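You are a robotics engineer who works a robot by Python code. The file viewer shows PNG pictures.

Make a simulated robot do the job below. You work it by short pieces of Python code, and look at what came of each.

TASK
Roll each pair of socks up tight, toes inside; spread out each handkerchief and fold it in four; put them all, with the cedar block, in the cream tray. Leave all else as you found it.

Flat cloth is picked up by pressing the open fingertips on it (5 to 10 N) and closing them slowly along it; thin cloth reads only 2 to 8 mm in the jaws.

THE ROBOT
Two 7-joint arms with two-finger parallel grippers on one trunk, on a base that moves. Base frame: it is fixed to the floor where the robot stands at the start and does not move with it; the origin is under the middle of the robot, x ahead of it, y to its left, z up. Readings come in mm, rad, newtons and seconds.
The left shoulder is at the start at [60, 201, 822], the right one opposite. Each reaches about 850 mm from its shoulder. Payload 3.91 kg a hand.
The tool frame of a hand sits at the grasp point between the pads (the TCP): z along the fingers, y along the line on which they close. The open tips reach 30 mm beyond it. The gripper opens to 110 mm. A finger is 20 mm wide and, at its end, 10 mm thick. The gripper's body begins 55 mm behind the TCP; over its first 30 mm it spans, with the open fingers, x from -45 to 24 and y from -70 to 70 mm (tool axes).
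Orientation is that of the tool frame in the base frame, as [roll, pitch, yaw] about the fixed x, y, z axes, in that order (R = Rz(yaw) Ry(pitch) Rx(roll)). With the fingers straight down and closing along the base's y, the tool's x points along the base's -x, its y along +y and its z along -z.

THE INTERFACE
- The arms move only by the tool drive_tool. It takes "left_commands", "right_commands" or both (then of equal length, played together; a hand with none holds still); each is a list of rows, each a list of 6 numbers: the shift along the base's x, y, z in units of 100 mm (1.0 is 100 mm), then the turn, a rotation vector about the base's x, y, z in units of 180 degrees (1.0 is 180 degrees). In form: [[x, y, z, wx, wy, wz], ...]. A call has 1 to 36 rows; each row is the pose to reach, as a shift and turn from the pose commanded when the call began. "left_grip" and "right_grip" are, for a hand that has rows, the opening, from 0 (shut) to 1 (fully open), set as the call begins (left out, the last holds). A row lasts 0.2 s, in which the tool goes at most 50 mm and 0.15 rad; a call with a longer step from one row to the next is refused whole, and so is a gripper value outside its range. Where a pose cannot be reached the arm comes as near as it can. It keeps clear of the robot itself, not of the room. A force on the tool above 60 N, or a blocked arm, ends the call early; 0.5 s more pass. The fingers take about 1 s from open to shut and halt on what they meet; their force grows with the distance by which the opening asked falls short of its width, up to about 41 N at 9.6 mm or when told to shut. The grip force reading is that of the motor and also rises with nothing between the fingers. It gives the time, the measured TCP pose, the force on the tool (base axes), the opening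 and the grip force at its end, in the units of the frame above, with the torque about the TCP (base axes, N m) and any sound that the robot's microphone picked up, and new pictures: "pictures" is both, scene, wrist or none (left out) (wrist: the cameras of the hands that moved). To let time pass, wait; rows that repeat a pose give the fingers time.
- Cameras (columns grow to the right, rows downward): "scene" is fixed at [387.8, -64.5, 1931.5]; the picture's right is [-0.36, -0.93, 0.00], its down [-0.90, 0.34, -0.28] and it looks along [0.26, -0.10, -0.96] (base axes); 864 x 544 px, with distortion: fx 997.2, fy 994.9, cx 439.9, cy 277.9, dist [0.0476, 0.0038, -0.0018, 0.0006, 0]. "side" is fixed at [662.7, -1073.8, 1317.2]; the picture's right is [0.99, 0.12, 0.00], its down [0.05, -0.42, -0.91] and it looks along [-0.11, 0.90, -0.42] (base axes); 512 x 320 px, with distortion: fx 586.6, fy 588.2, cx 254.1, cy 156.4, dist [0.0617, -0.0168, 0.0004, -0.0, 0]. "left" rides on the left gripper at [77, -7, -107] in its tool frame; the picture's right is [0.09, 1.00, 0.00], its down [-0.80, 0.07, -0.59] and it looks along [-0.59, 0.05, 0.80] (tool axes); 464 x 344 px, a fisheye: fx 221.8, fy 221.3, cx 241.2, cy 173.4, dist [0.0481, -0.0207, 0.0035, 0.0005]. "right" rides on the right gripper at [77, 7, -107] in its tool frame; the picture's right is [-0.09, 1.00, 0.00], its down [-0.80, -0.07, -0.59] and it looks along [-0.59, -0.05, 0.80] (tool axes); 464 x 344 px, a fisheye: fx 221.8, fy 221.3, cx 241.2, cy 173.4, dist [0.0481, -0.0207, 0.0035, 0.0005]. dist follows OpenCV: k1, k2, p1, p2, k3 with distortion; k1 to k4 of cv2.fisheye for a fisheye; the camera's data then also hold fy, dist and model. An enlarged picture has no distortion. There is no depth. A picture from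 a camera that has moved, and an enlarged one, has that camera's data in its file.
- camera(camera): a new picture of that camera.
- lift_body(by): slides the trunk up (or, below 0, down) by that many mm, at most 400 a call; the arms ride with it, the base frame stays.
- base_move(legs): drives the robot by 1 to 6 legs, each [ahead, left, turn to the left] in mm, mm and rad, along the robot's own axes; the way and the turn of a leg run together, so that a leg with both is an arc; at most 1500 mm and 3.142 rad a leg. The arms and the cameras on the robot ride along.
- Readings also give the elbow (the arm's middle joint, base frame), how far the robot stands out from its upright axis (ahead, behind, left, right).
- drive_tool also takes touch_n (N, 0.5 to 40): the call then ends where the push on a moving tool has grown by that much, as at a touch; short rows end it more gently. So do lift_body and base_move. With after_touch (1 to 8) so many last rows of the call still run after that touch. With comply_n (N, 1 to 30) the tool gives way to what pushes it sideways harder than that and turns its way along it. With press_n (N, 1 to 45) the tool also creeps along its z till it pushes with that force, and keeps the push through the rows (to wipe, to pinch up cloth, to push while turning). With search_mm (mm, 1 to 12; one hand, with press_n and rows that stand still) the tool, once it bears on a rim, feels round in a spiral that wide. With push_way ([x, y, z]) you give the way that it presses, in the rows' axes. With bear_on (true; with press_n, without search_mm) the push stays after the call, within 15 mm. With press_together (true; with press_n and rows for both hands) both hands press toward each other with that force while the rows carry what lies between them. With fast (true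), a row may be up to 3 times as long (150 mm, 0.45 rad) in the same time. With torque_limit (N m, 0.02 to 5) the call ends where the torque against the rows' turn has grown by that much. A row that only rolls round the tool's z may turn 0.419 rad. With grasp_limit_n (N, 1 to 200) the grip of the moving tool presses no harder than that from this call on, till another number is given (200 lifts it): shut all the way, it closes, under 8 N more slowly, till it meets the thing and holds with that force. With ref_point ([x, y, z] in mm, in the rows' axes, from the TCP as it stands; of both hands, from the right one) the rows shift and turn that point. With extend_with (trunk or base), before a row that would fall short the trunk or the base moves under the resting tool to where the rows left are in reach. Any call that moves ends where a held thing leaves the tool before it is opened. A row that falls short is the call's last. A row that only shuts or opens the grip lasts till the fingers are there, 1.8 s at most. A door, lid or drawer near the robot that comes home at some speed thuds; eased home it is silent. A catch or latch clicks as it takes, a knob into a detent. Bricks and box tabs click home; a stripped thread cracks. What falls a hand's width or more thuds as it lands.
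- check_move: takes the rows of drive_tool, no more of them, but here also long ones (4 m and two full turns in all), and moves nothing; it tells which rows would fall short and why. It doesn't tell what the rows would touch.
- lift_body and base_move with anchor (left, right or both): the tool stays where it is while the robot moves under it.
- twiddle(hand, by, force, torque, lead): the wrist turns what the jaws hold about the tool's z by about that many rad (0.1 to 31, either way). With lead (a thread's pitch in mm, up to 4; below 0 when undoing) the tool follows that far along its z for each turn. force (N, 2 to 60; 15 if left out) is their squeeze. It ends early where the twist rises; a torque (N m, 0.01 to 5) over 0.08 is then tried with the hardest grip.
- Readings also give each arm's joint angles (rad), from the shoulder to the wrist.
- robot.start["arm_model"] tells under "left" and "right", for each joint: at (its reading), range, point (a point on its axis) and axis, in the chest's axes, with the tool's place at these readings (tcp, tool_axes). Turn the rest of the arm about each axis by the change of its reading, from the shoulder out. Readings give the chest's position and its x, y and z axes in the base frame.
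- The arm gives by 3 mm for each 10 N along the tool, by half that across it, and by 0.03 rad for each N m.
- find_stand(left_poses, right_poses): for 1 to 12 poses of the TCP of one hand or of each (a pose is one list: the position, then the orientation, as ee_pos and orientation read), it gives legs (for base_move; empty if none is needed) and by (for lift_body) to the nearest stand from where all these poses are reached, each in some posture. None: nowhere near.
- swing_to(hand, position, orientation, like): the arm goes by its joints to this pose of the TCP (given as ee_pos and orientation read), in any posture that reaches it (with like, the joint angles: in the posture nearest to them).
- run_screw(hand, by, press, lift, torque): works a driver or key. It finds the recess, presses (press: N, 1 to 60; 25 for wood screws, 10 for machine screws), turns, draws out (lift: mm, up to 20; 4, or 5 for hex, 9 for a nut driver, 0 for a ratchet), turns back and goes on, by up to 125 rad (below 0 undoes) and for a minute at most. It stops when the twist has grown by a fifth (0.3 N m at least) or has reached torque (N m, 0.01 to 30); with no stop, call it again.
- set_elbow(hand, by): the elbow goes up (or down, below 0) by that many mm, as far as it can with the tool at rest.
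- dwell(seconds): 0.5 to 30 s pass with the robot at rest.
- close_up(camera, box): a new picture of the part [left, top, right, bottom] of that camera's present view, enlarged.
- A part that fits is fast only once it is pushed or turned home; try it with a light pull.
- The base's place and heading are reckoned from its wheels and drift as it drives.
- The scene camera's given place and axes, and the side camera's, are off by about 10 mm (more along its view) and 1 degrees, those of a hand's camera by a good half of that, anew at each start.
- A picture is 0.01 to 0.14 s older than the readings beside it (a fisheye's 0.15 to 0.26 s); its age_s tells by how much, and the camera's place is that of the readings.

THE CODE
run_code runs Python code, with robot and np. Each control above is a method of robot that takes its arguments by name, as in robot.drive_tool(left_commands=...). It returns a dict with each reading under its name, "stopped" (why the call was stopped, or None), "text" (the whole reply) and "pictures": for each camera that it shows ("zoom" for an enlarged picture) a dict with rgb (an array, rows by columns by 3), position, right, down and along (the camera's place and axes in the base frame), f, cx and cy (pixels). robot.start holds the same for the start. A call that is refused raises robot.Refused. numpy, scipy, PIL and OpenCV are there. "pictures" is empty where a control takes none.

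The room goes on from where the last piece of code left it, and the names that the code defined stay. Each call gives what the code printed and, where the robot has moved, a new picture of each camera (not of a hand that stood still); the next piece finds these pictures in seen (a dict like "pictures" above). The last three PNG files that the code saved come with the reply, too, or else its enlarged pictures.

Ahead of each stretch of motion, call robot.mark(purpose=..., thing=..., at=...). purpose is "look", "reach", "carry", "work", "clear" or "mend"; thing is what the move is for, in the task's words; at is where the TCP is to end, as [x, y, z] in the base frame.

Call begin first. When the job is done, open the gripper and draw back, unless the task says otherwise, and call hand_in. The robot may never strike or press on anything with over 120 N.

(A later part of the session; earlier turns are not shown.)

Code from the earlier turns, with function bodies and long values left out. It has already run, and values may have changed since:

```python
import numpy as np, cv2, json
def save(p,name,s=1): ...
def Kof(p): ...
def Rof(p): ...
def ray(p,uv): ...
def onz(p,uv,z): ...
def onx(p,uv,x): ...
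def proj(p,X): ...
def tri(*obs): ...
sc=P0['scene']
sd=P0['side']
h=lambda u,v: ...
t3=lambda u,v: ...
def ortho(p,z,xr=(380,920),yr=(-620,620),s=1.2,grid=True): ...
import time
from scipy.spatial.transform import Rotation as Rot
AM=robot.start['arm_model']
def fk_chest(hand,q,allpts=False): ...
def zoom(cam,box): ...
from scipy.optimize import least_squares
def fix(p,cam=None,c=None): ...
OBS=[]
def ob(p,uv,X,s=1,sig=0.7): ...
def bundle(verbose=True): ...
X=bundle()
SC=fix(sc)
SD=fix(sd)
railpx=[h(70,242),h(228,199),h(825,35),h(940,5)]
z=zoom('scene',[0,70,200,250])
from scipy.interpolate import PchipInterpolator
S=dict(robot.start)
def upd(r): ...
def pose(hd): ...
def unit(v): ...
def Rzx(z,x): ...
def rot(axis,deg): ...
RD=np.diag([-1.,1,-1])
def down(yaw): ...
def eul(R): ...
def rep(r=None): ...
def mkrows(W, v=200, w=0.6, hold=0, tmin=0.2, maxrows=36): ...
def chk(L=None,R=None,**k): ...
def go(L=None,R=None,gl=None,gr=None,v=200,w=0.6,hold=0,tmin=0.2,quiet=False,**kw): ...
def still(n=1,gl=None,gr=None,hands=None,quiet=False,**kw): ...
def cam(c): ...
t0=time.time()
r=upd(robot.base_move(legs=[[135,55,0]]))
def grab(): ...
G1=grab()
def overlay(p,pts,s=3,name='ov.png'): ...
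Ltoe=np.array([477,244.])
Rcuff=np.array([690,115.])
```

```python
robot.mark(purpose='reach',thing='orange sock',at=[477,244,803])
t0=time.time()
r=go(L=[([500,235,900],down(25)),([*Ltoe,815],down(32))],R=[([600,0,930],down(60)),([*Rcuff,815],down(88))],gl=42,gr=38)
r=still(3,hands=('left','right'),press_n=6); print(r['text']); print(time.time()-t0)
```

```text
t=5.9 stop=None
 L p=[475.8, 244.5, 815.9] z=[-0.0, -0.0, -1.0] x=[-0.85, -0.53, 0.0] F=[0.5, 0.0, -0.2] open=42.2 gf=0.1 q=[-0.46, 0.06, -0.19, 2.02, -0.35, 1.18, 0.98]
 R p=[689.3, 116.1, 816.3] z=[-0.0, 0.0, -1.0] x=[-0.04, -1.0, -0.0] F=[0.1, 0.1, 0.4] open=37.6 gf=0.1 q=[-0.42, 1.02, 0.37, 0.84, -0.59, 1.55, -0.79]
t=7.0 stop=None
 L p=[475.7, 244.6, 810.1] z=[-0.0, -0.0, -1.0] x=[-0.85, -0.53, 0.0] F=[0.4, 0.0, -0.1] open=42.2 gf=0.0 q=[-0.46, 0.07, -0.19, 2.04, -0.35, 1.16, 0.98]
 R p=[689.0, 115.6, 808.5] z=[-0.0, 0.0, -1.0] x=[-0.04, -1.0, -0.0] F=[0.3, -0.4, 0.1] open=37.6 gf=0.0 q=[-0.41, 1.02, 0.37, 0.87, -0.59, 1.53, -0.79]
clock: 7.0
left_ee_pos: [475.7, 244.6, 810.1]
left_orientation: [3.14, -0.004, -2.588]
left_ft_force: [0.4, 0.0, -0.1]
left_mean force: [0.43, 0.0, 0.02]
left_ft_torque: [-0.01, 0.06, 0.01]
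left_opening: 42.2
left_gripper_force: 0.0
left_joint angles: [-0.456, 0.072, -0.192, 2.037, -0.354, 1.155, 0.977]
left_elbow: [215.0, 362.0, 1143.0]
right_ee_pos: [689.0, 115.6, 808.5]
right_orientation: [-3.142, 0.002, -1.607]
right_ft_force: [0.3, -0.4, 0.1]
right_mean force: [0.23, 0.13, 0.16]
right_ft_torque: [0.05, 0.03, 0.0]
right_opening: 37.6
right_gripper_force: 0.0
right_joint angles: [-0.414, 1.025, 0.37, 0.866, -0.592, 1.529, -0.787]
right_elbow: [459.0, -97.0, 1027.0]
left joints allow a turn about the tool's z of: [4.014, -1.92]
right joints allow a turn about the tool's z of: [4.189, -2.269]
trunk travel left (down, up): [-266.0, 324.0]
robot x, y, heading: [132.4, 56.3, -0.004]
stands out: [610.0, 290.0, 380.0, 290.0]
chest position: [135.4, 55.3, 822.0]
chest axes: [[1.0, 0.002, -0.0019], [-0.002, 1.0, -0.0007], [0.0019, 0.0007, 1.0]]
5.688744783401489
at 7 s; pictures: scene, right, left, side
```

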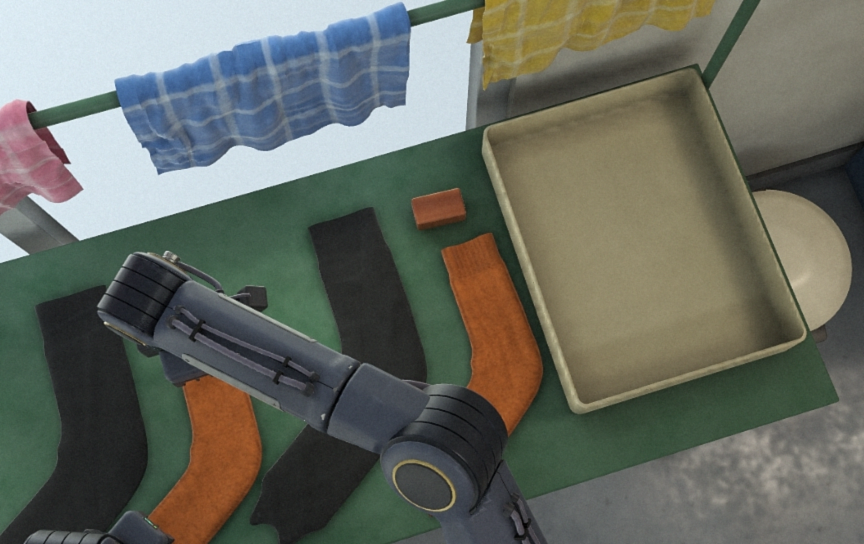

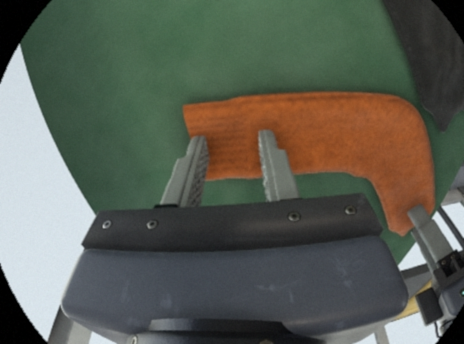

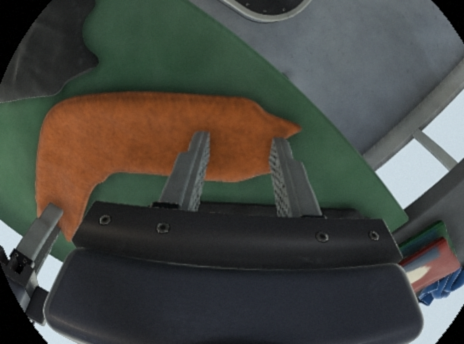

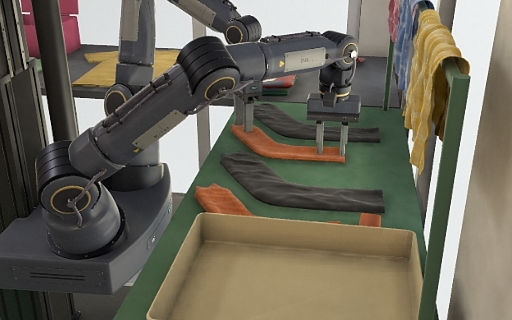

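```python
r=go(L=[([480,238.5,806],down(32))],R=[([688,115.6,805],down(88))],v=40,hold=6,press_n=7)
z=zoom('side',[220,95,370,185]);save(z,'z1.png',2)
```

```text
t=9.1 stop=None
 L p=[480.5, 238.7, 802.3] z=[0.01, 0.0, -1.0] x=[-0.85, -0.53, -0.01] F=[0.3, 1.1, 5.0] open=42.2 gf=0.0 q=[-0.46, 0.1, -0.19, 2.04, -0.36, 1.12, 1.0]
 R p=[688.5, 115.4, 802.6] z=[0.0, 0.0, -1.0] x=[-0.04, -1.0, -0.0] F=[0.2, 0.3, 6.6] open=37.6 gf=0.3 q=[-0.41, 1.02, 0.37, 0.89, -0.59, 1.51, -0.78]
at 9 s; pictures: scene, right, left, side, z1.png
```

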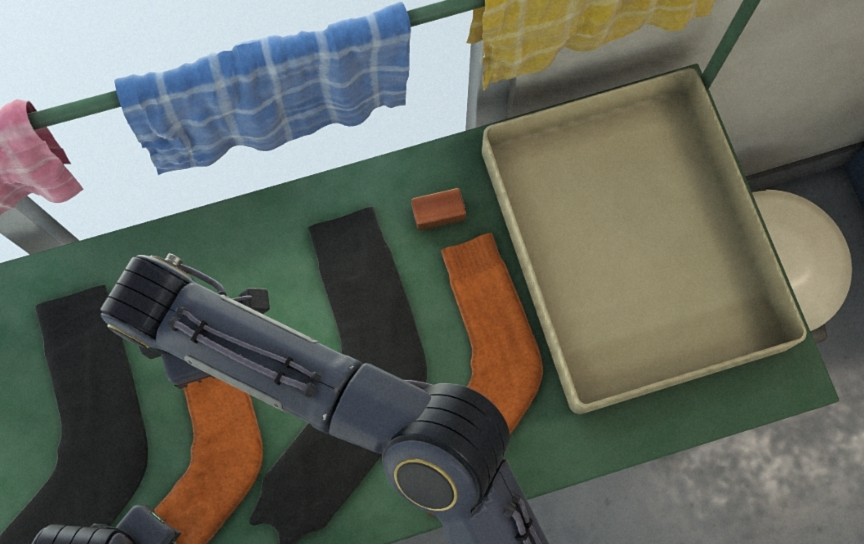

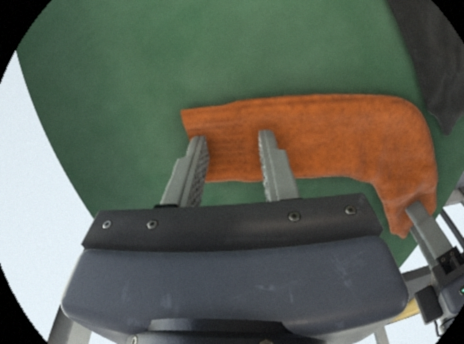

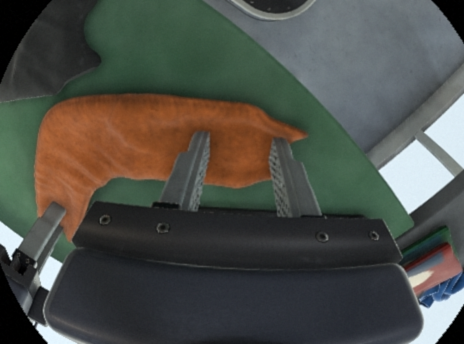

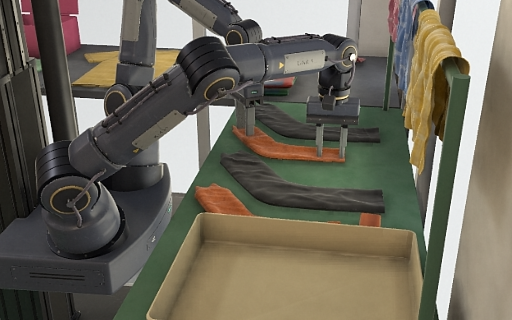

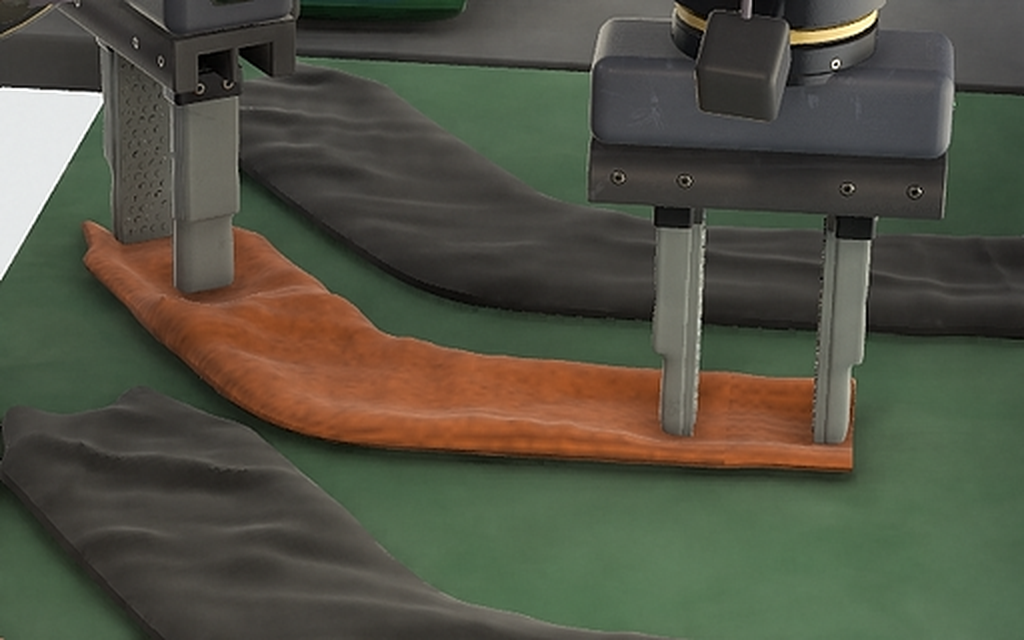

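```python
r=still(7,gl=0,gr=0,press_n=6,grasp_limit_n=7.5)
z=zoom('side',[220,95,370,185]);save(z,'z1.png',2)
```

```text
t=14.7 stop=None
 L p=[481.1, 237.9, 802.4] z=[0.01, -0.0, -1.0] x=[-0.85, -0.53, -0.0] F=[2.2, -1.7, 3.7] open=4.0 gf=8.2 q=[-0.45, 0.1, -0.19, 2.04, -0.35, 1.12, 1.0]
 R p=[687.6, 115.5, 802.7] z=[0.0, 0.0, -1.0] x=[-0.04, -1.0, -0.0] F=[-1.7, 0.5, 6.5] open=4.6 gf=5.1 q=[-0.41, 1.02, 0.37, 0.89, -0.59, 1.51, -0.78]
at 15 s; pictures: scene, right, left, side, z1.png
```

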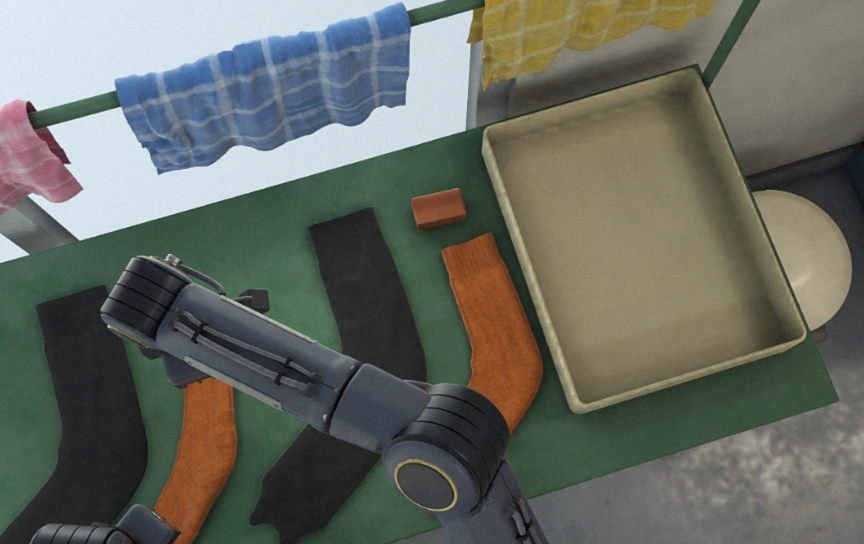

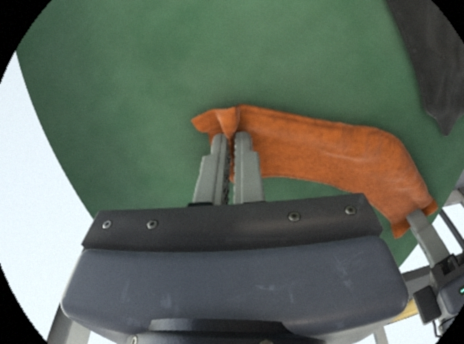

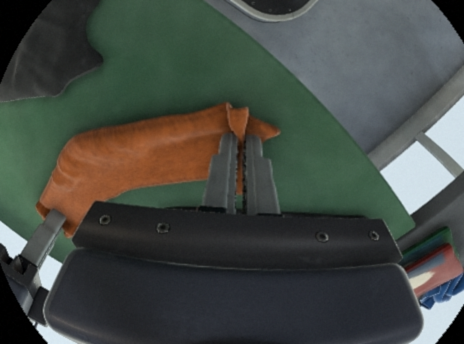

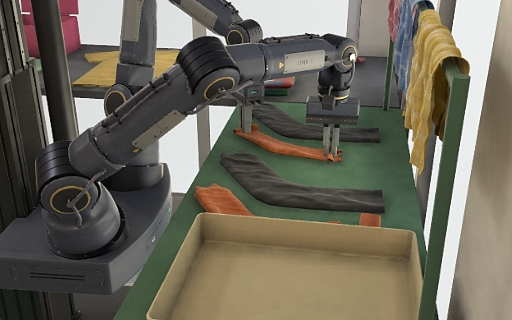

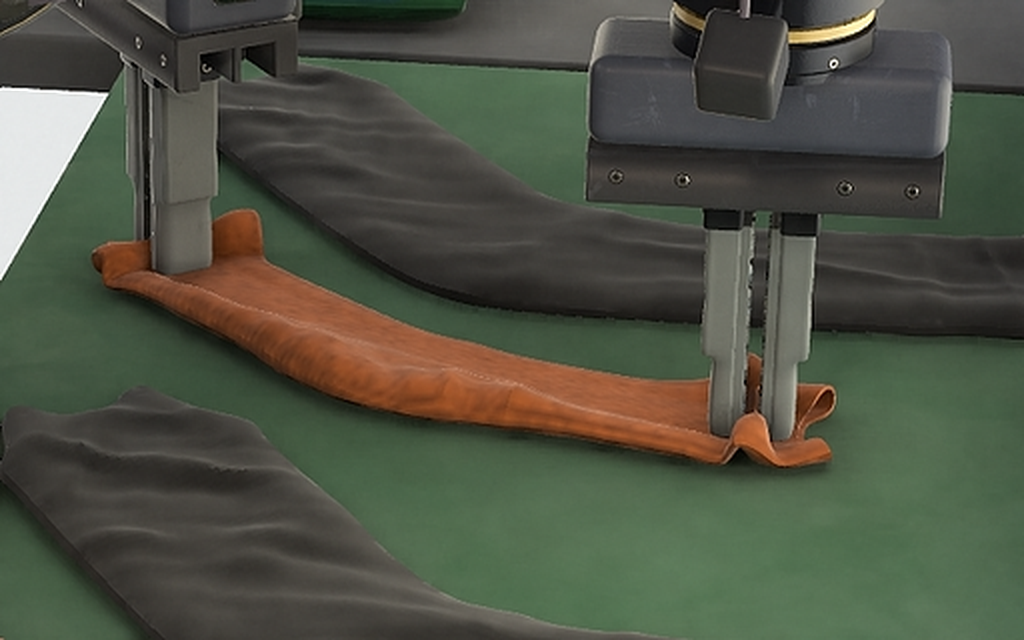

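```python
robot.mark(purpose='carry',thing='orange sock onto its mate',at=[660,-215,812])
r=go(L=[([483,225,862],down(32)),([468,-55,868],down(33)),([463,-106,822],down(34))],
     R=[([684,104,862],down(88)),([668,-172,868],down(89)),([660,-217,822],down(90))],v=[130,220,110],grasp_limit_n=15)
z=zoom('scene',[340,200,640,540]);save(z,'z1.png',1.5)
```

```text
t=19.7 stop=None
 L p=[462.3, -105.0, 819.4] z=[0.0, 0.01, -1.0] x=[-0.83, -0.56, -0.0] F=[0.4, -0.2, 0.2] open=3.6 gf=15.5 q=[-0.95, 0.76, 0.07, 1.42, -0.25, 1.28, 1.71]
 R p=[660.0, -216.7, 818.4] z=[-0.0, -0.0, -1.0] x=[-0.0, -1.0, 0.0] F=[-0.3, 0.5, 0.0] open=3.3 gf=18.1 q=[0.19, 0.52, 0.31, 1.33, -0.52, 1.37, -1.36]
at 20 s; pictures: scene, right, left, side, z1.png
```

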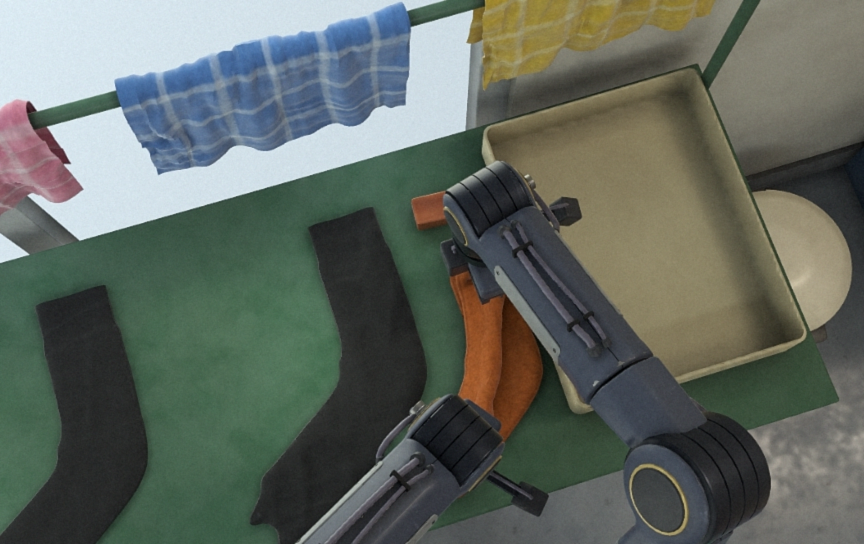

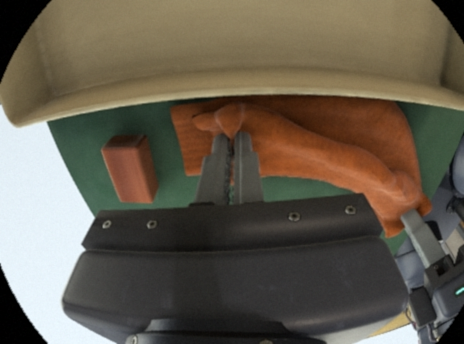

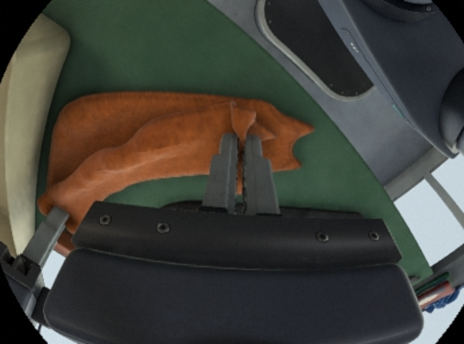

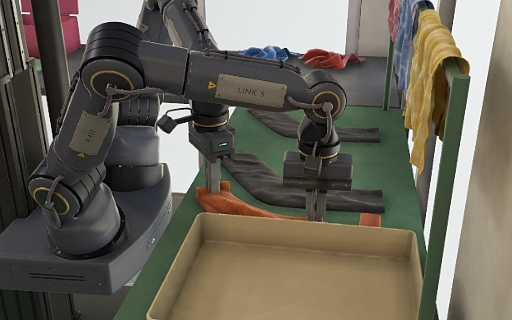

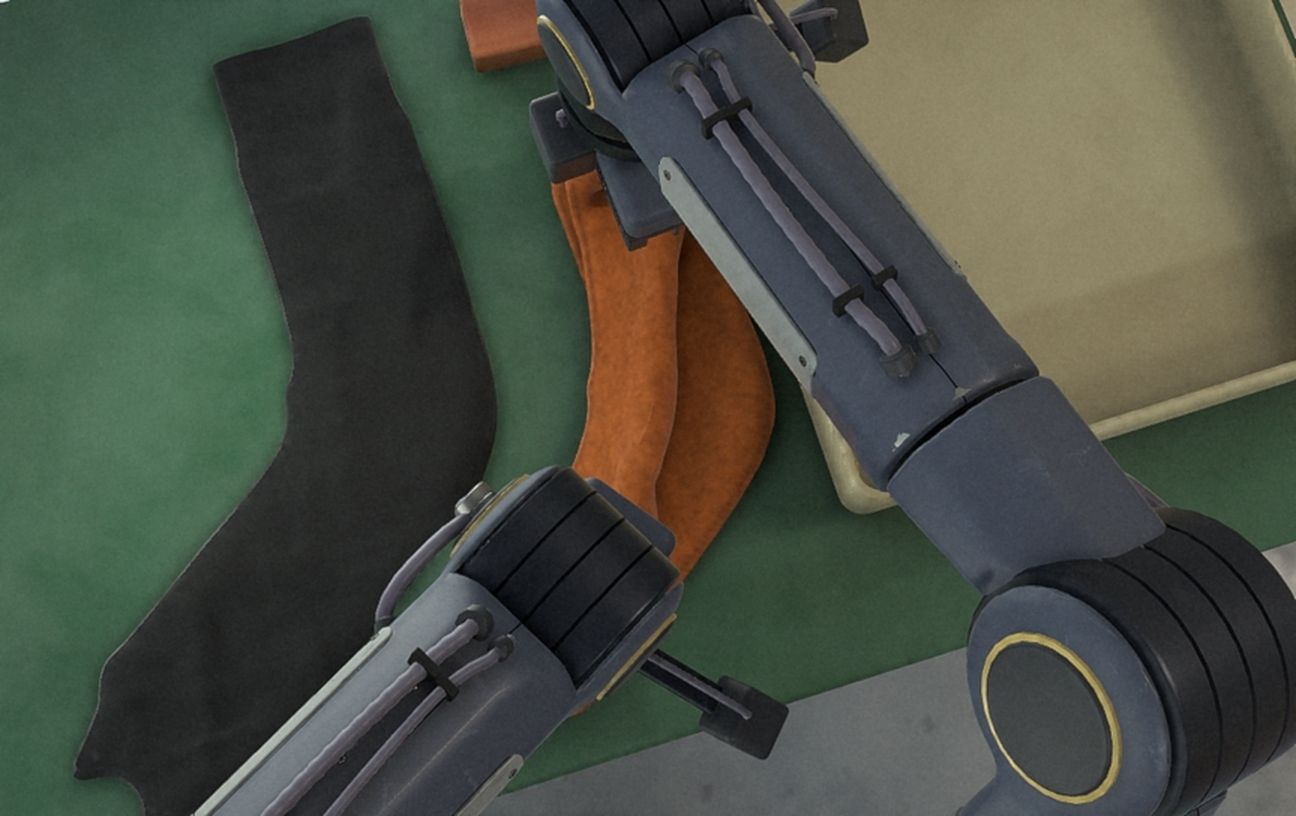

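```python
z=zoom('right',[150,80,440,250]);save(z,'z1.png',2.2)
z=zoom('left',[20,70,330,250]);save(z,'z2.png',2.2)
z=zoom('side',[180,160,340,240]);save(z,'z3.png',2)
```

```text
at 20 s; pictures: z1.png, z2.png, z3.png
```

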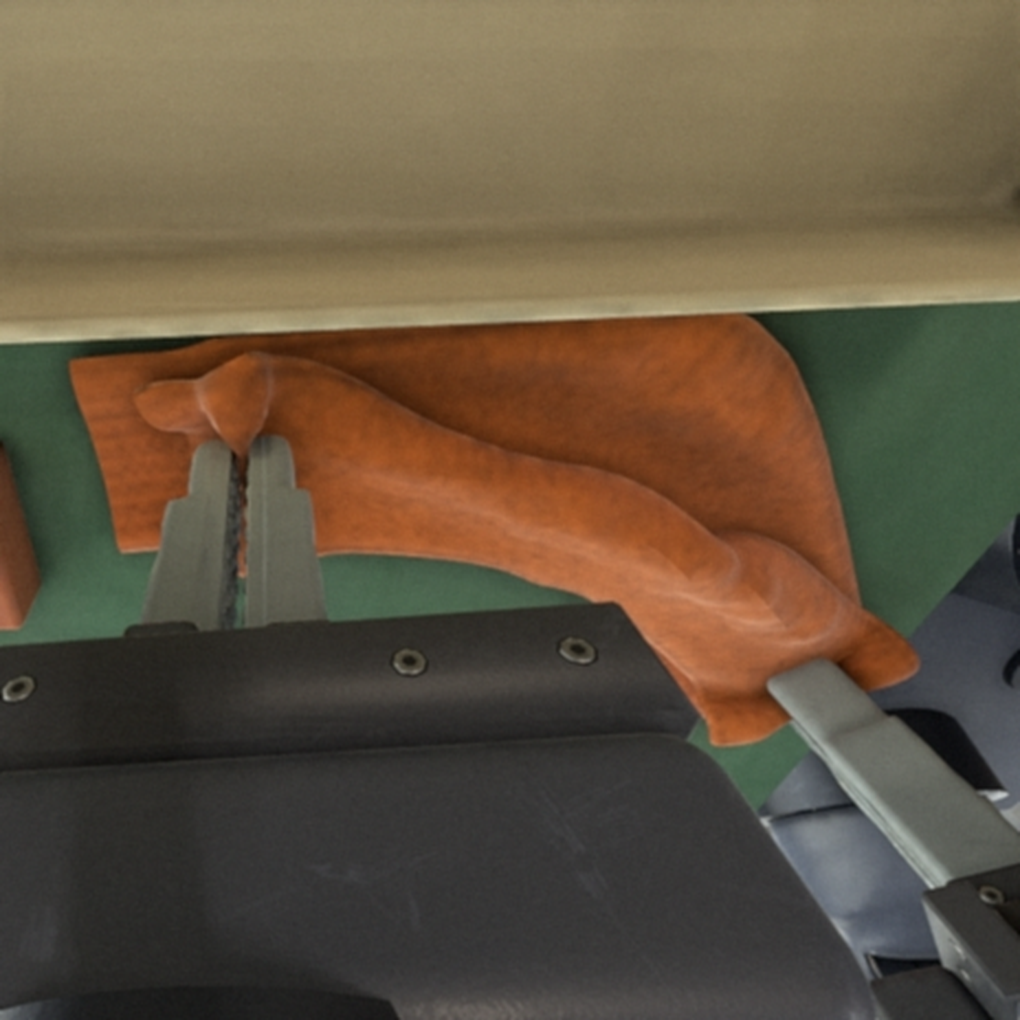

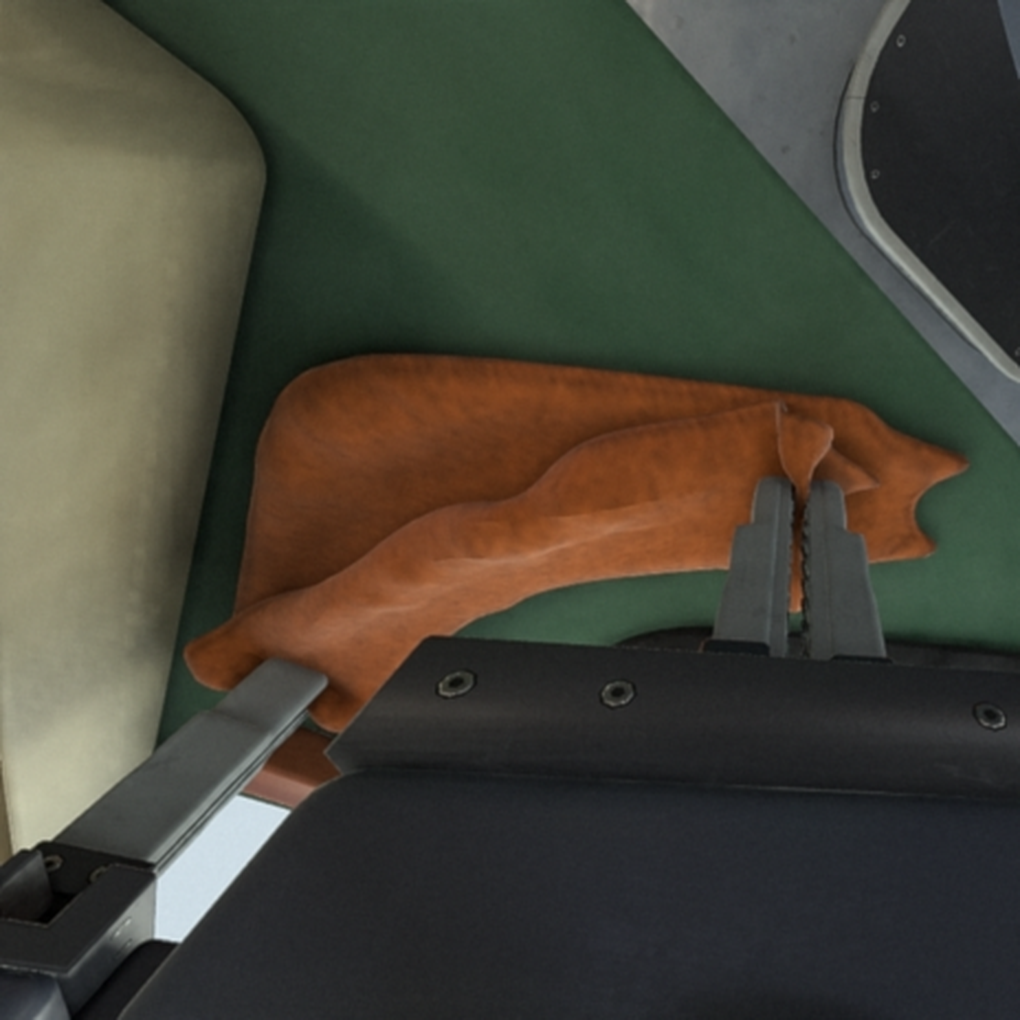

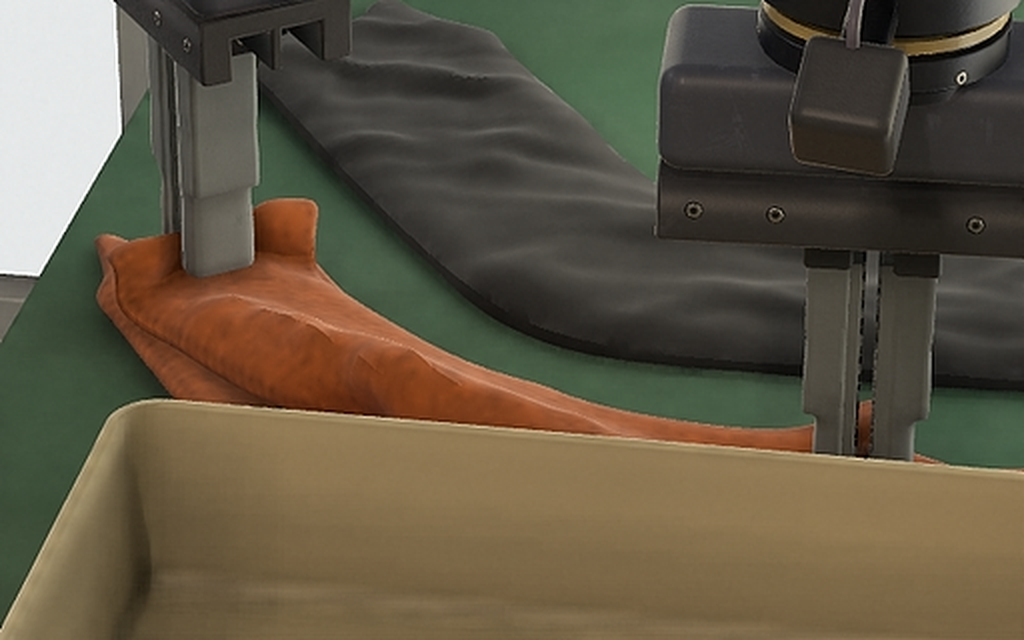

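```python
go(L=[([462,-104,809.5],down(34))],R=[([661,-217,809],down(90))],v=60,quiet=True)
robot.mark(purpose='clear',thing='orange sock',at=[452,-89,810])
go(L=[([453,-90,810],down(34))],R=[([673,-217,809],down(90))],gl=40,gr=42,v=30,hold=2)
robot.mark(purpose='reach',thing='both orange cuffs',at=[673,-217,806])
go(L=[([450,-85,850],down(34)),([450,-20,920],down(20))],v=220,quiet=True)
still(6,hands=('right',),press_n=8)
z=zoom('right',[150,80,440,250]);save(z,'z1.png',2)
```

```text
t=21.9 stop=None
 L p=[453.8, -90.0, 809.8] z=[0.0, -0.0, -1.0] x=[-0.83, -0.56, -0.0] F=[0.5, 0.1, -0.1] open=39.6 gf=0.0 q=[-0.94, 0.72, 0.07, 1.52, -0.25, 1.21, 1.72]
 R p=[673.7, -217.0, 809.0] z=[0.01, 0.0, -1.0] x=[-0.0, -1.0, -0.0] F=[0.0, -0.1, 0.2] open=42.2 gf=0.1 q=[0.21, 0.56, 0.34, 1.3, -0.54, 1.36, -1.36]
t=24.7 stop=None
 L p=[449.2, -19.7, 919.9] z=[0.0, 0.0, -1.0] x=[-0.94, -0.34, -0.0] F=[0.4, 0.0, 0.0] open=39.6 gf=0.2 q=[-0.88, 0.47, 0.12, 1.47, -0.25, 1.5, 1.4]
 R p=[673.3, -217.1, 804.0] z=[0.01, 0.0, -1.0] x=[-0.0, -1.0, -0.0] F=[0.1, 0.5, 8.0] open=42.2 gf=0.2 q=[0.22, 0.57, 0.34, 1.3, -0.54, 1.35, -1.36]
at 25 s; pictures: scene, right, left, side, z1.png
```

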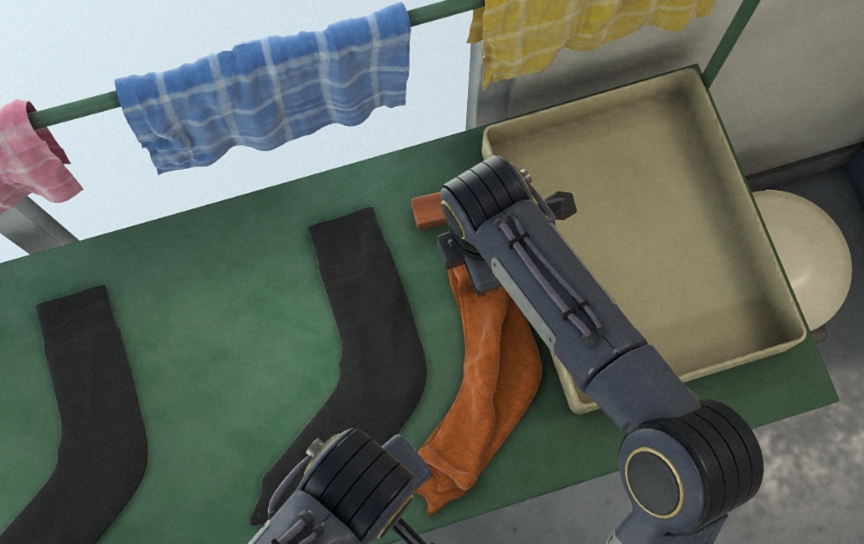

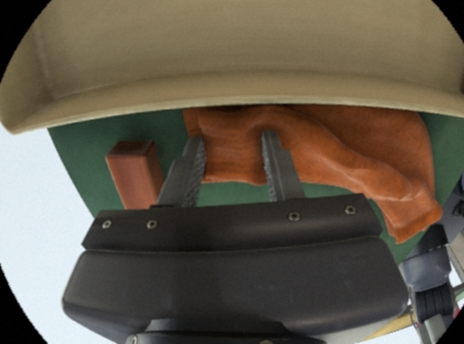

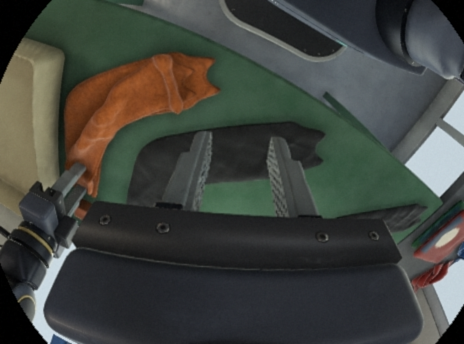

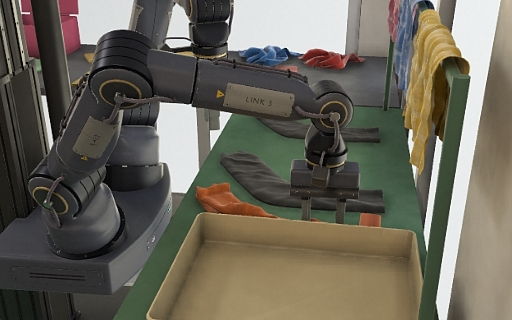

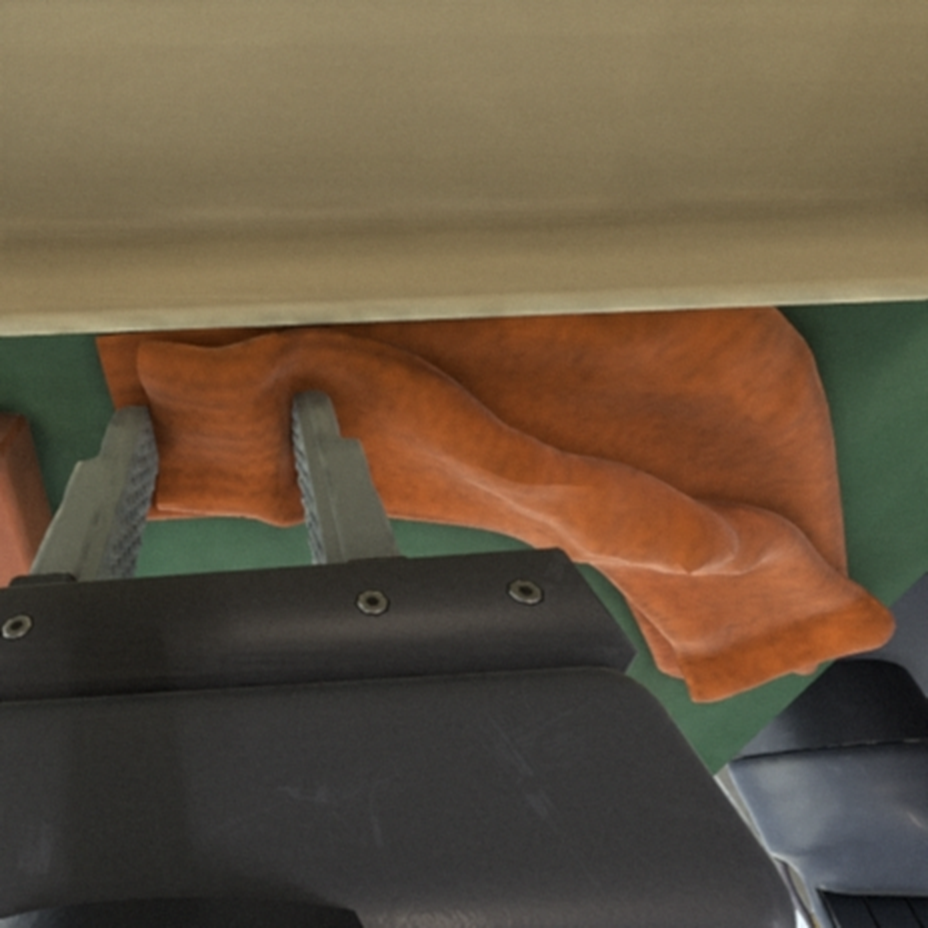

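```python
r=still(7,gr=0,press_n=8,grasp_limit_n=20)
def chest():
    return np.array(S['chest position'],float),np.array(S['chest axes'],float).T
def fk(hd,q,allpts=False):
    c,A=chest(); o=fk_chest(hd,q,True)
    return (A@o[0]+c,A@o[1],o[2]@A.T+c) if allpts else (A@o[0]+c,A@o[1])
for hd in('left','right'):
    p,R=fk(hd,S[hd+'_joint angles']);p1,R1=pose(hd);print(hd,(p1-p).round(1),np.degrees(Rot.from_matrix(R1@R.T).as_rotvec()).round(2))
def ik_wrist(hd,P,qw,q0,wroll=100,xdes=[0,0,-1]):
    lim=np.array(AM[hd]['range'])[:4]
    def res(x):
        p,R=fk(hd,np.r_[x,qw]); return np.r_[p-P,wroll*R[2,1],0.5*(x-np.array(q0)[:4])]
    s=least_squares(res,np.clip(np.array(q0)[:4],lim[:,0]+.06,lim[:,1]-.06),bounds=(lim[:,0]+.05,lim[:,1]-.05)); return np.r_[s.x,qw]
for P in ([600,-140,880],[620,-160,900],[560,-200,880],[640,-190,1100],[620,-170,1050]):
  for wr in (100,):
    q=ik_wrist('left',P,[-2.78,0,-2.92],[-.8,.3,0,1.7],wr);p,R,pts=fk('left',q,True)
    print(P,q.round(2),p.round(0),'z',R[:,2].round(2),'x',R[:,0].round(2),'y',R[:,1].round(2),'elbow',pts[3].round(0))
z=zoom('right',[150,80,440,250]);save(z,'z1.png',1.5)
```

```text
t=28.2 stop=None
 L p=[449.2, -19.7, 920.1] z=[0.0, 0.0, -1.0] x=[-0.94, -0.34, -0.0] F=[0.3, -0.1, -0.1] open=39.6 gf=0.0 q=[-0.88, 0.47, 0.12, 1.47, -0.25, 1.5, 1.4]
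 R p=[673.0, -216.8, 804.1] z=[0.01, 0.0, -1.0] x=[-0.0, -1.0, -0.0] F=[-1.1, 0.0, 8.8] open=7.3 gf=24.6 q=[0.22, 0.57, 0.34, 1.31, -0.54, 1.35, -1.36]
left [ 1.7 -0.6 -0.5] [-0.01  0.08 -0.  ]
right [ 1.  -0.9 -1.4] [ 0.01  0.17 -0.11]
[600, -140, 880] [-1.63  0.97 -1.    1.73 -2.78  0.   -2.92] [ 600. -140.  880.] z [ 0.82 -0.39 -0.42] x [-0.38  0.18 -0.91] y [ 0.43  0.9  -0.  ] elbow [ 176.   61. 1098.]
[620, -160, 900] [-1.59  1.   -0.99  1.63 -2.78  0.   -2.92] [ 620. -160.  900.] z [ 0.83 -0.41 -0.37] x [-0.33  0.16 -0.93] y [ 0.44  0.9  -0.  ] elbow [ 189.   51. 1091.]
[560, -200, 880] [-1.68  0.99 -0.93  1.67 -2.78  0.   -2.92] [ 560. -200.  880.] z [ 0.77 -0.49 -0.41] x [-0.35  0.22 -0.91] y [ 0.54  0.84 -0.  ] elbow [ 164.   55. 1093.]
[640, -190, 1100] [-1.6   0.98 -1.18  1.3  -2.78  0.   -2.92] [ 640. -190. 1100.] z [ 0.88 -0.48  0.01] x [ 0.01 -0.   -1.  ] y [ 0.48  0.88 -0.  ] elbow [ 186.   56. 1095.]
[620, -170, 1050] [-1.69  0.96 -1.19  1.47 -2.78  0.   -2.92] [ 620. -170. 1050.] z [ 0.89 -0.45 -0.09] x [-0.08  0.04 -1.  ] y [ 0.46  0.89 -0.  ] elbow [ 162.   64. 1099.]
at 28 s; pictures: scene, right, side, z1.png
```

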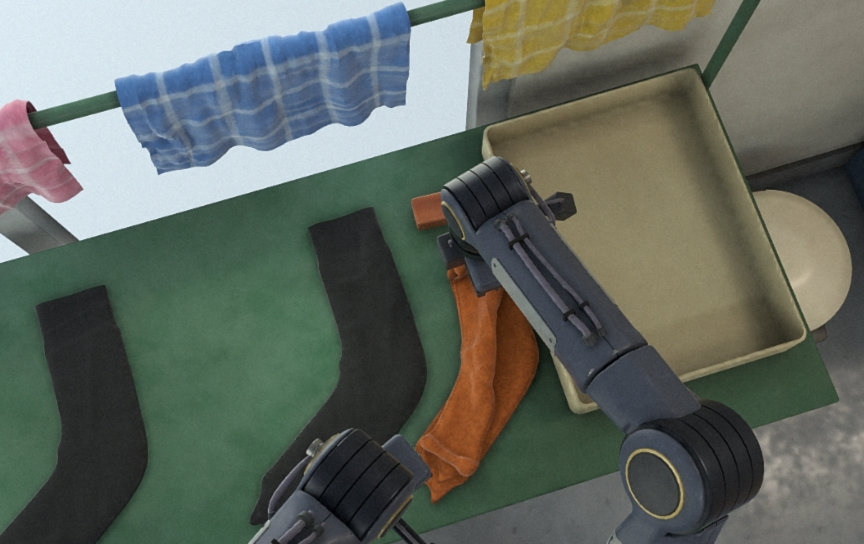

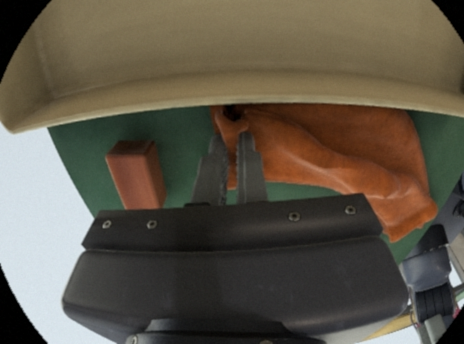

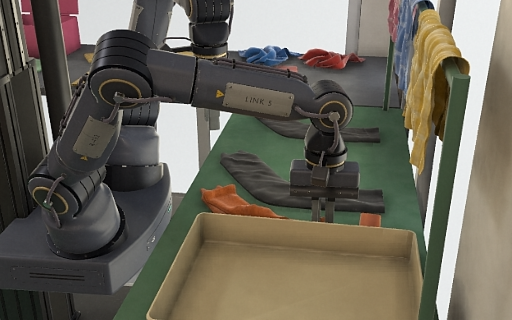

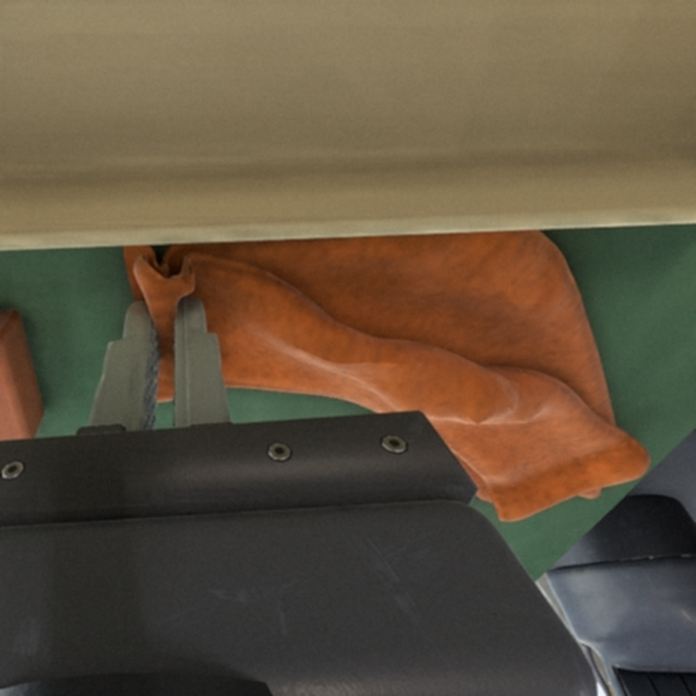

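```python
def Rtilt(az,tilt):  # points toward azimuth az, tilted from straight down; camera (tool x) to the right of that azimuth
    a=np.radians(az);t=np.radians(tilt)
    return Rzx([np.cos(a)*np.sin(t),np.sin(a)*np.sin(t),-np.cos(t)],[np.sin(a),-np.cos(a),0])
Wp=[([640,-210,900],Rtilt(5,12)),([545,-185,1040],Rtilt(20,35)),([540,-180,1130],Rtilt(35,55)),([612,-205,1195],Rtilt(45,68))]
chk(R=Wp)
q=ik_wrist('left',[620,-170,890],[-2.78,0,-2.92],[-.75,.4,.3,1.7],0);p,R,pts=fk('left',q,True)
print(q.round(2),p.round(0),'z',R[:,2].round(2),'x',R[:,0].round(2),'y',R[:,1].round(2),'elbow',pts[3].round(0))
```

```text
15 rows: every row is in reach
[-0.64  0.7   0.17  1.61 -2.78  0.   -2.92] [ 620. -170.  890.] z [ 0.49 -0.76 -0.43] x [-0.83 -0.25 -0.5 ] y [ 0.28  0.6  -0.75] elbow [ 368.  224. 1110.]
at 28 s; pictures: scene, side
```

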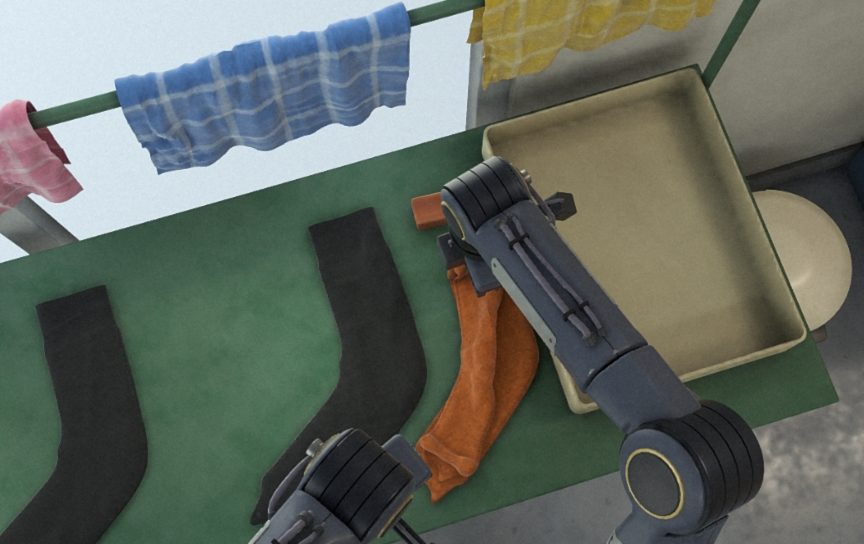

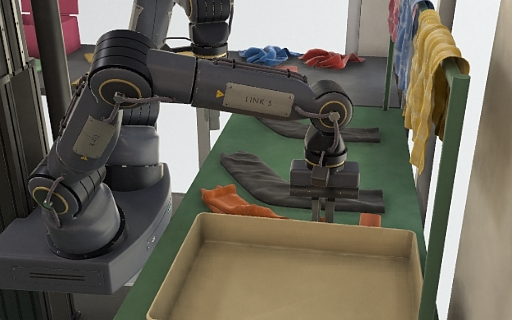

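```python
robot.mark(purpose='carry',thing='orange socks, lifted by the cuffs',at=[612,-205,1195])
go(R=Wp,v=[160,200,200,130],w=0.55)
z=zoom('side',[150,0,400,200]);save(z,'z1.png',2)
```

```text
t=32.0 stop=None
 L p=[449.2, -20.1, 920.1] z=[0.0, 0.0, -1.0] x=[-0.94, -0.34, -0.0] F=[0.6, -0.2, 0.1] open=39.6 gf=0.1 q=[-0.88, 0.47, 0.12, 1.47, -0.25, 1.5, 1.4]
 R p=[612.6, -206.1, 1190.8] z=[0.66, 0.65, -0.38] x=[0.7, -0.71, 0.0] F=[-0.4, -0.7, -0.9] open=6.9 gf=22.7 q=[0.09, 0.02, -0.01, 1.06, 0.6, 1.3, -2.53]
at 32 s; pictures: scene, right, side, z1.png
```

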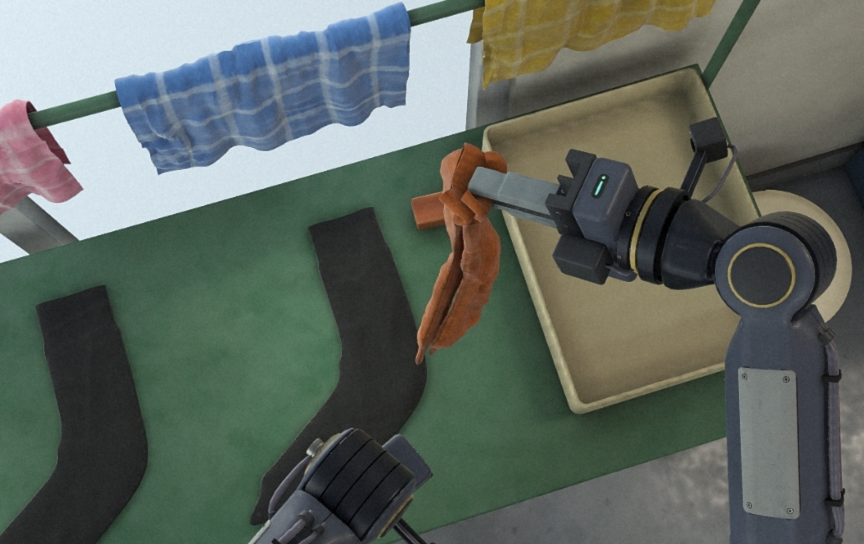

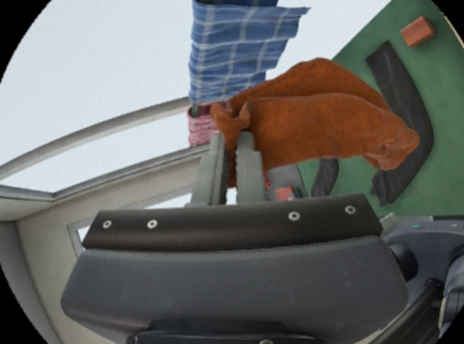

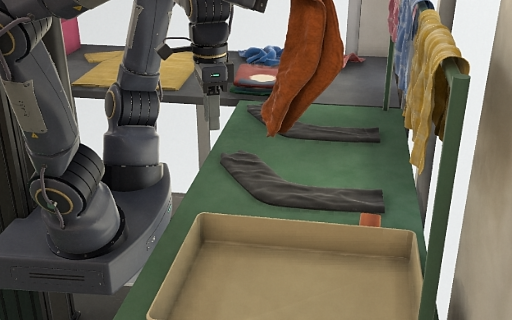

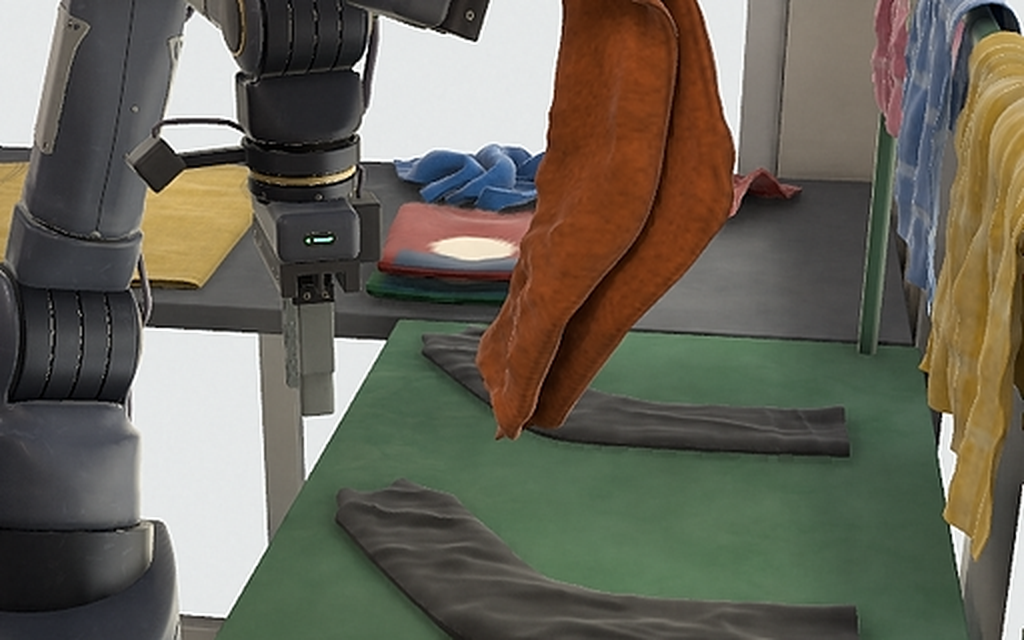

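```python
zs=zoom('scene',[370,200,560,380]);save(zs,'z1.png',1.5)
zd=zoom('side',[240,60,350,150]);save(zd,'z2.png',2)
pl=cam('left');save(pl,'z3.png',2)
print(zs['rgb'].shape,zd['rgb'].shape)
```

```text
(544, 864, 3) (320, 512, 3)
at 33 s; pictures: z1.png, z2.png, z3.png
```

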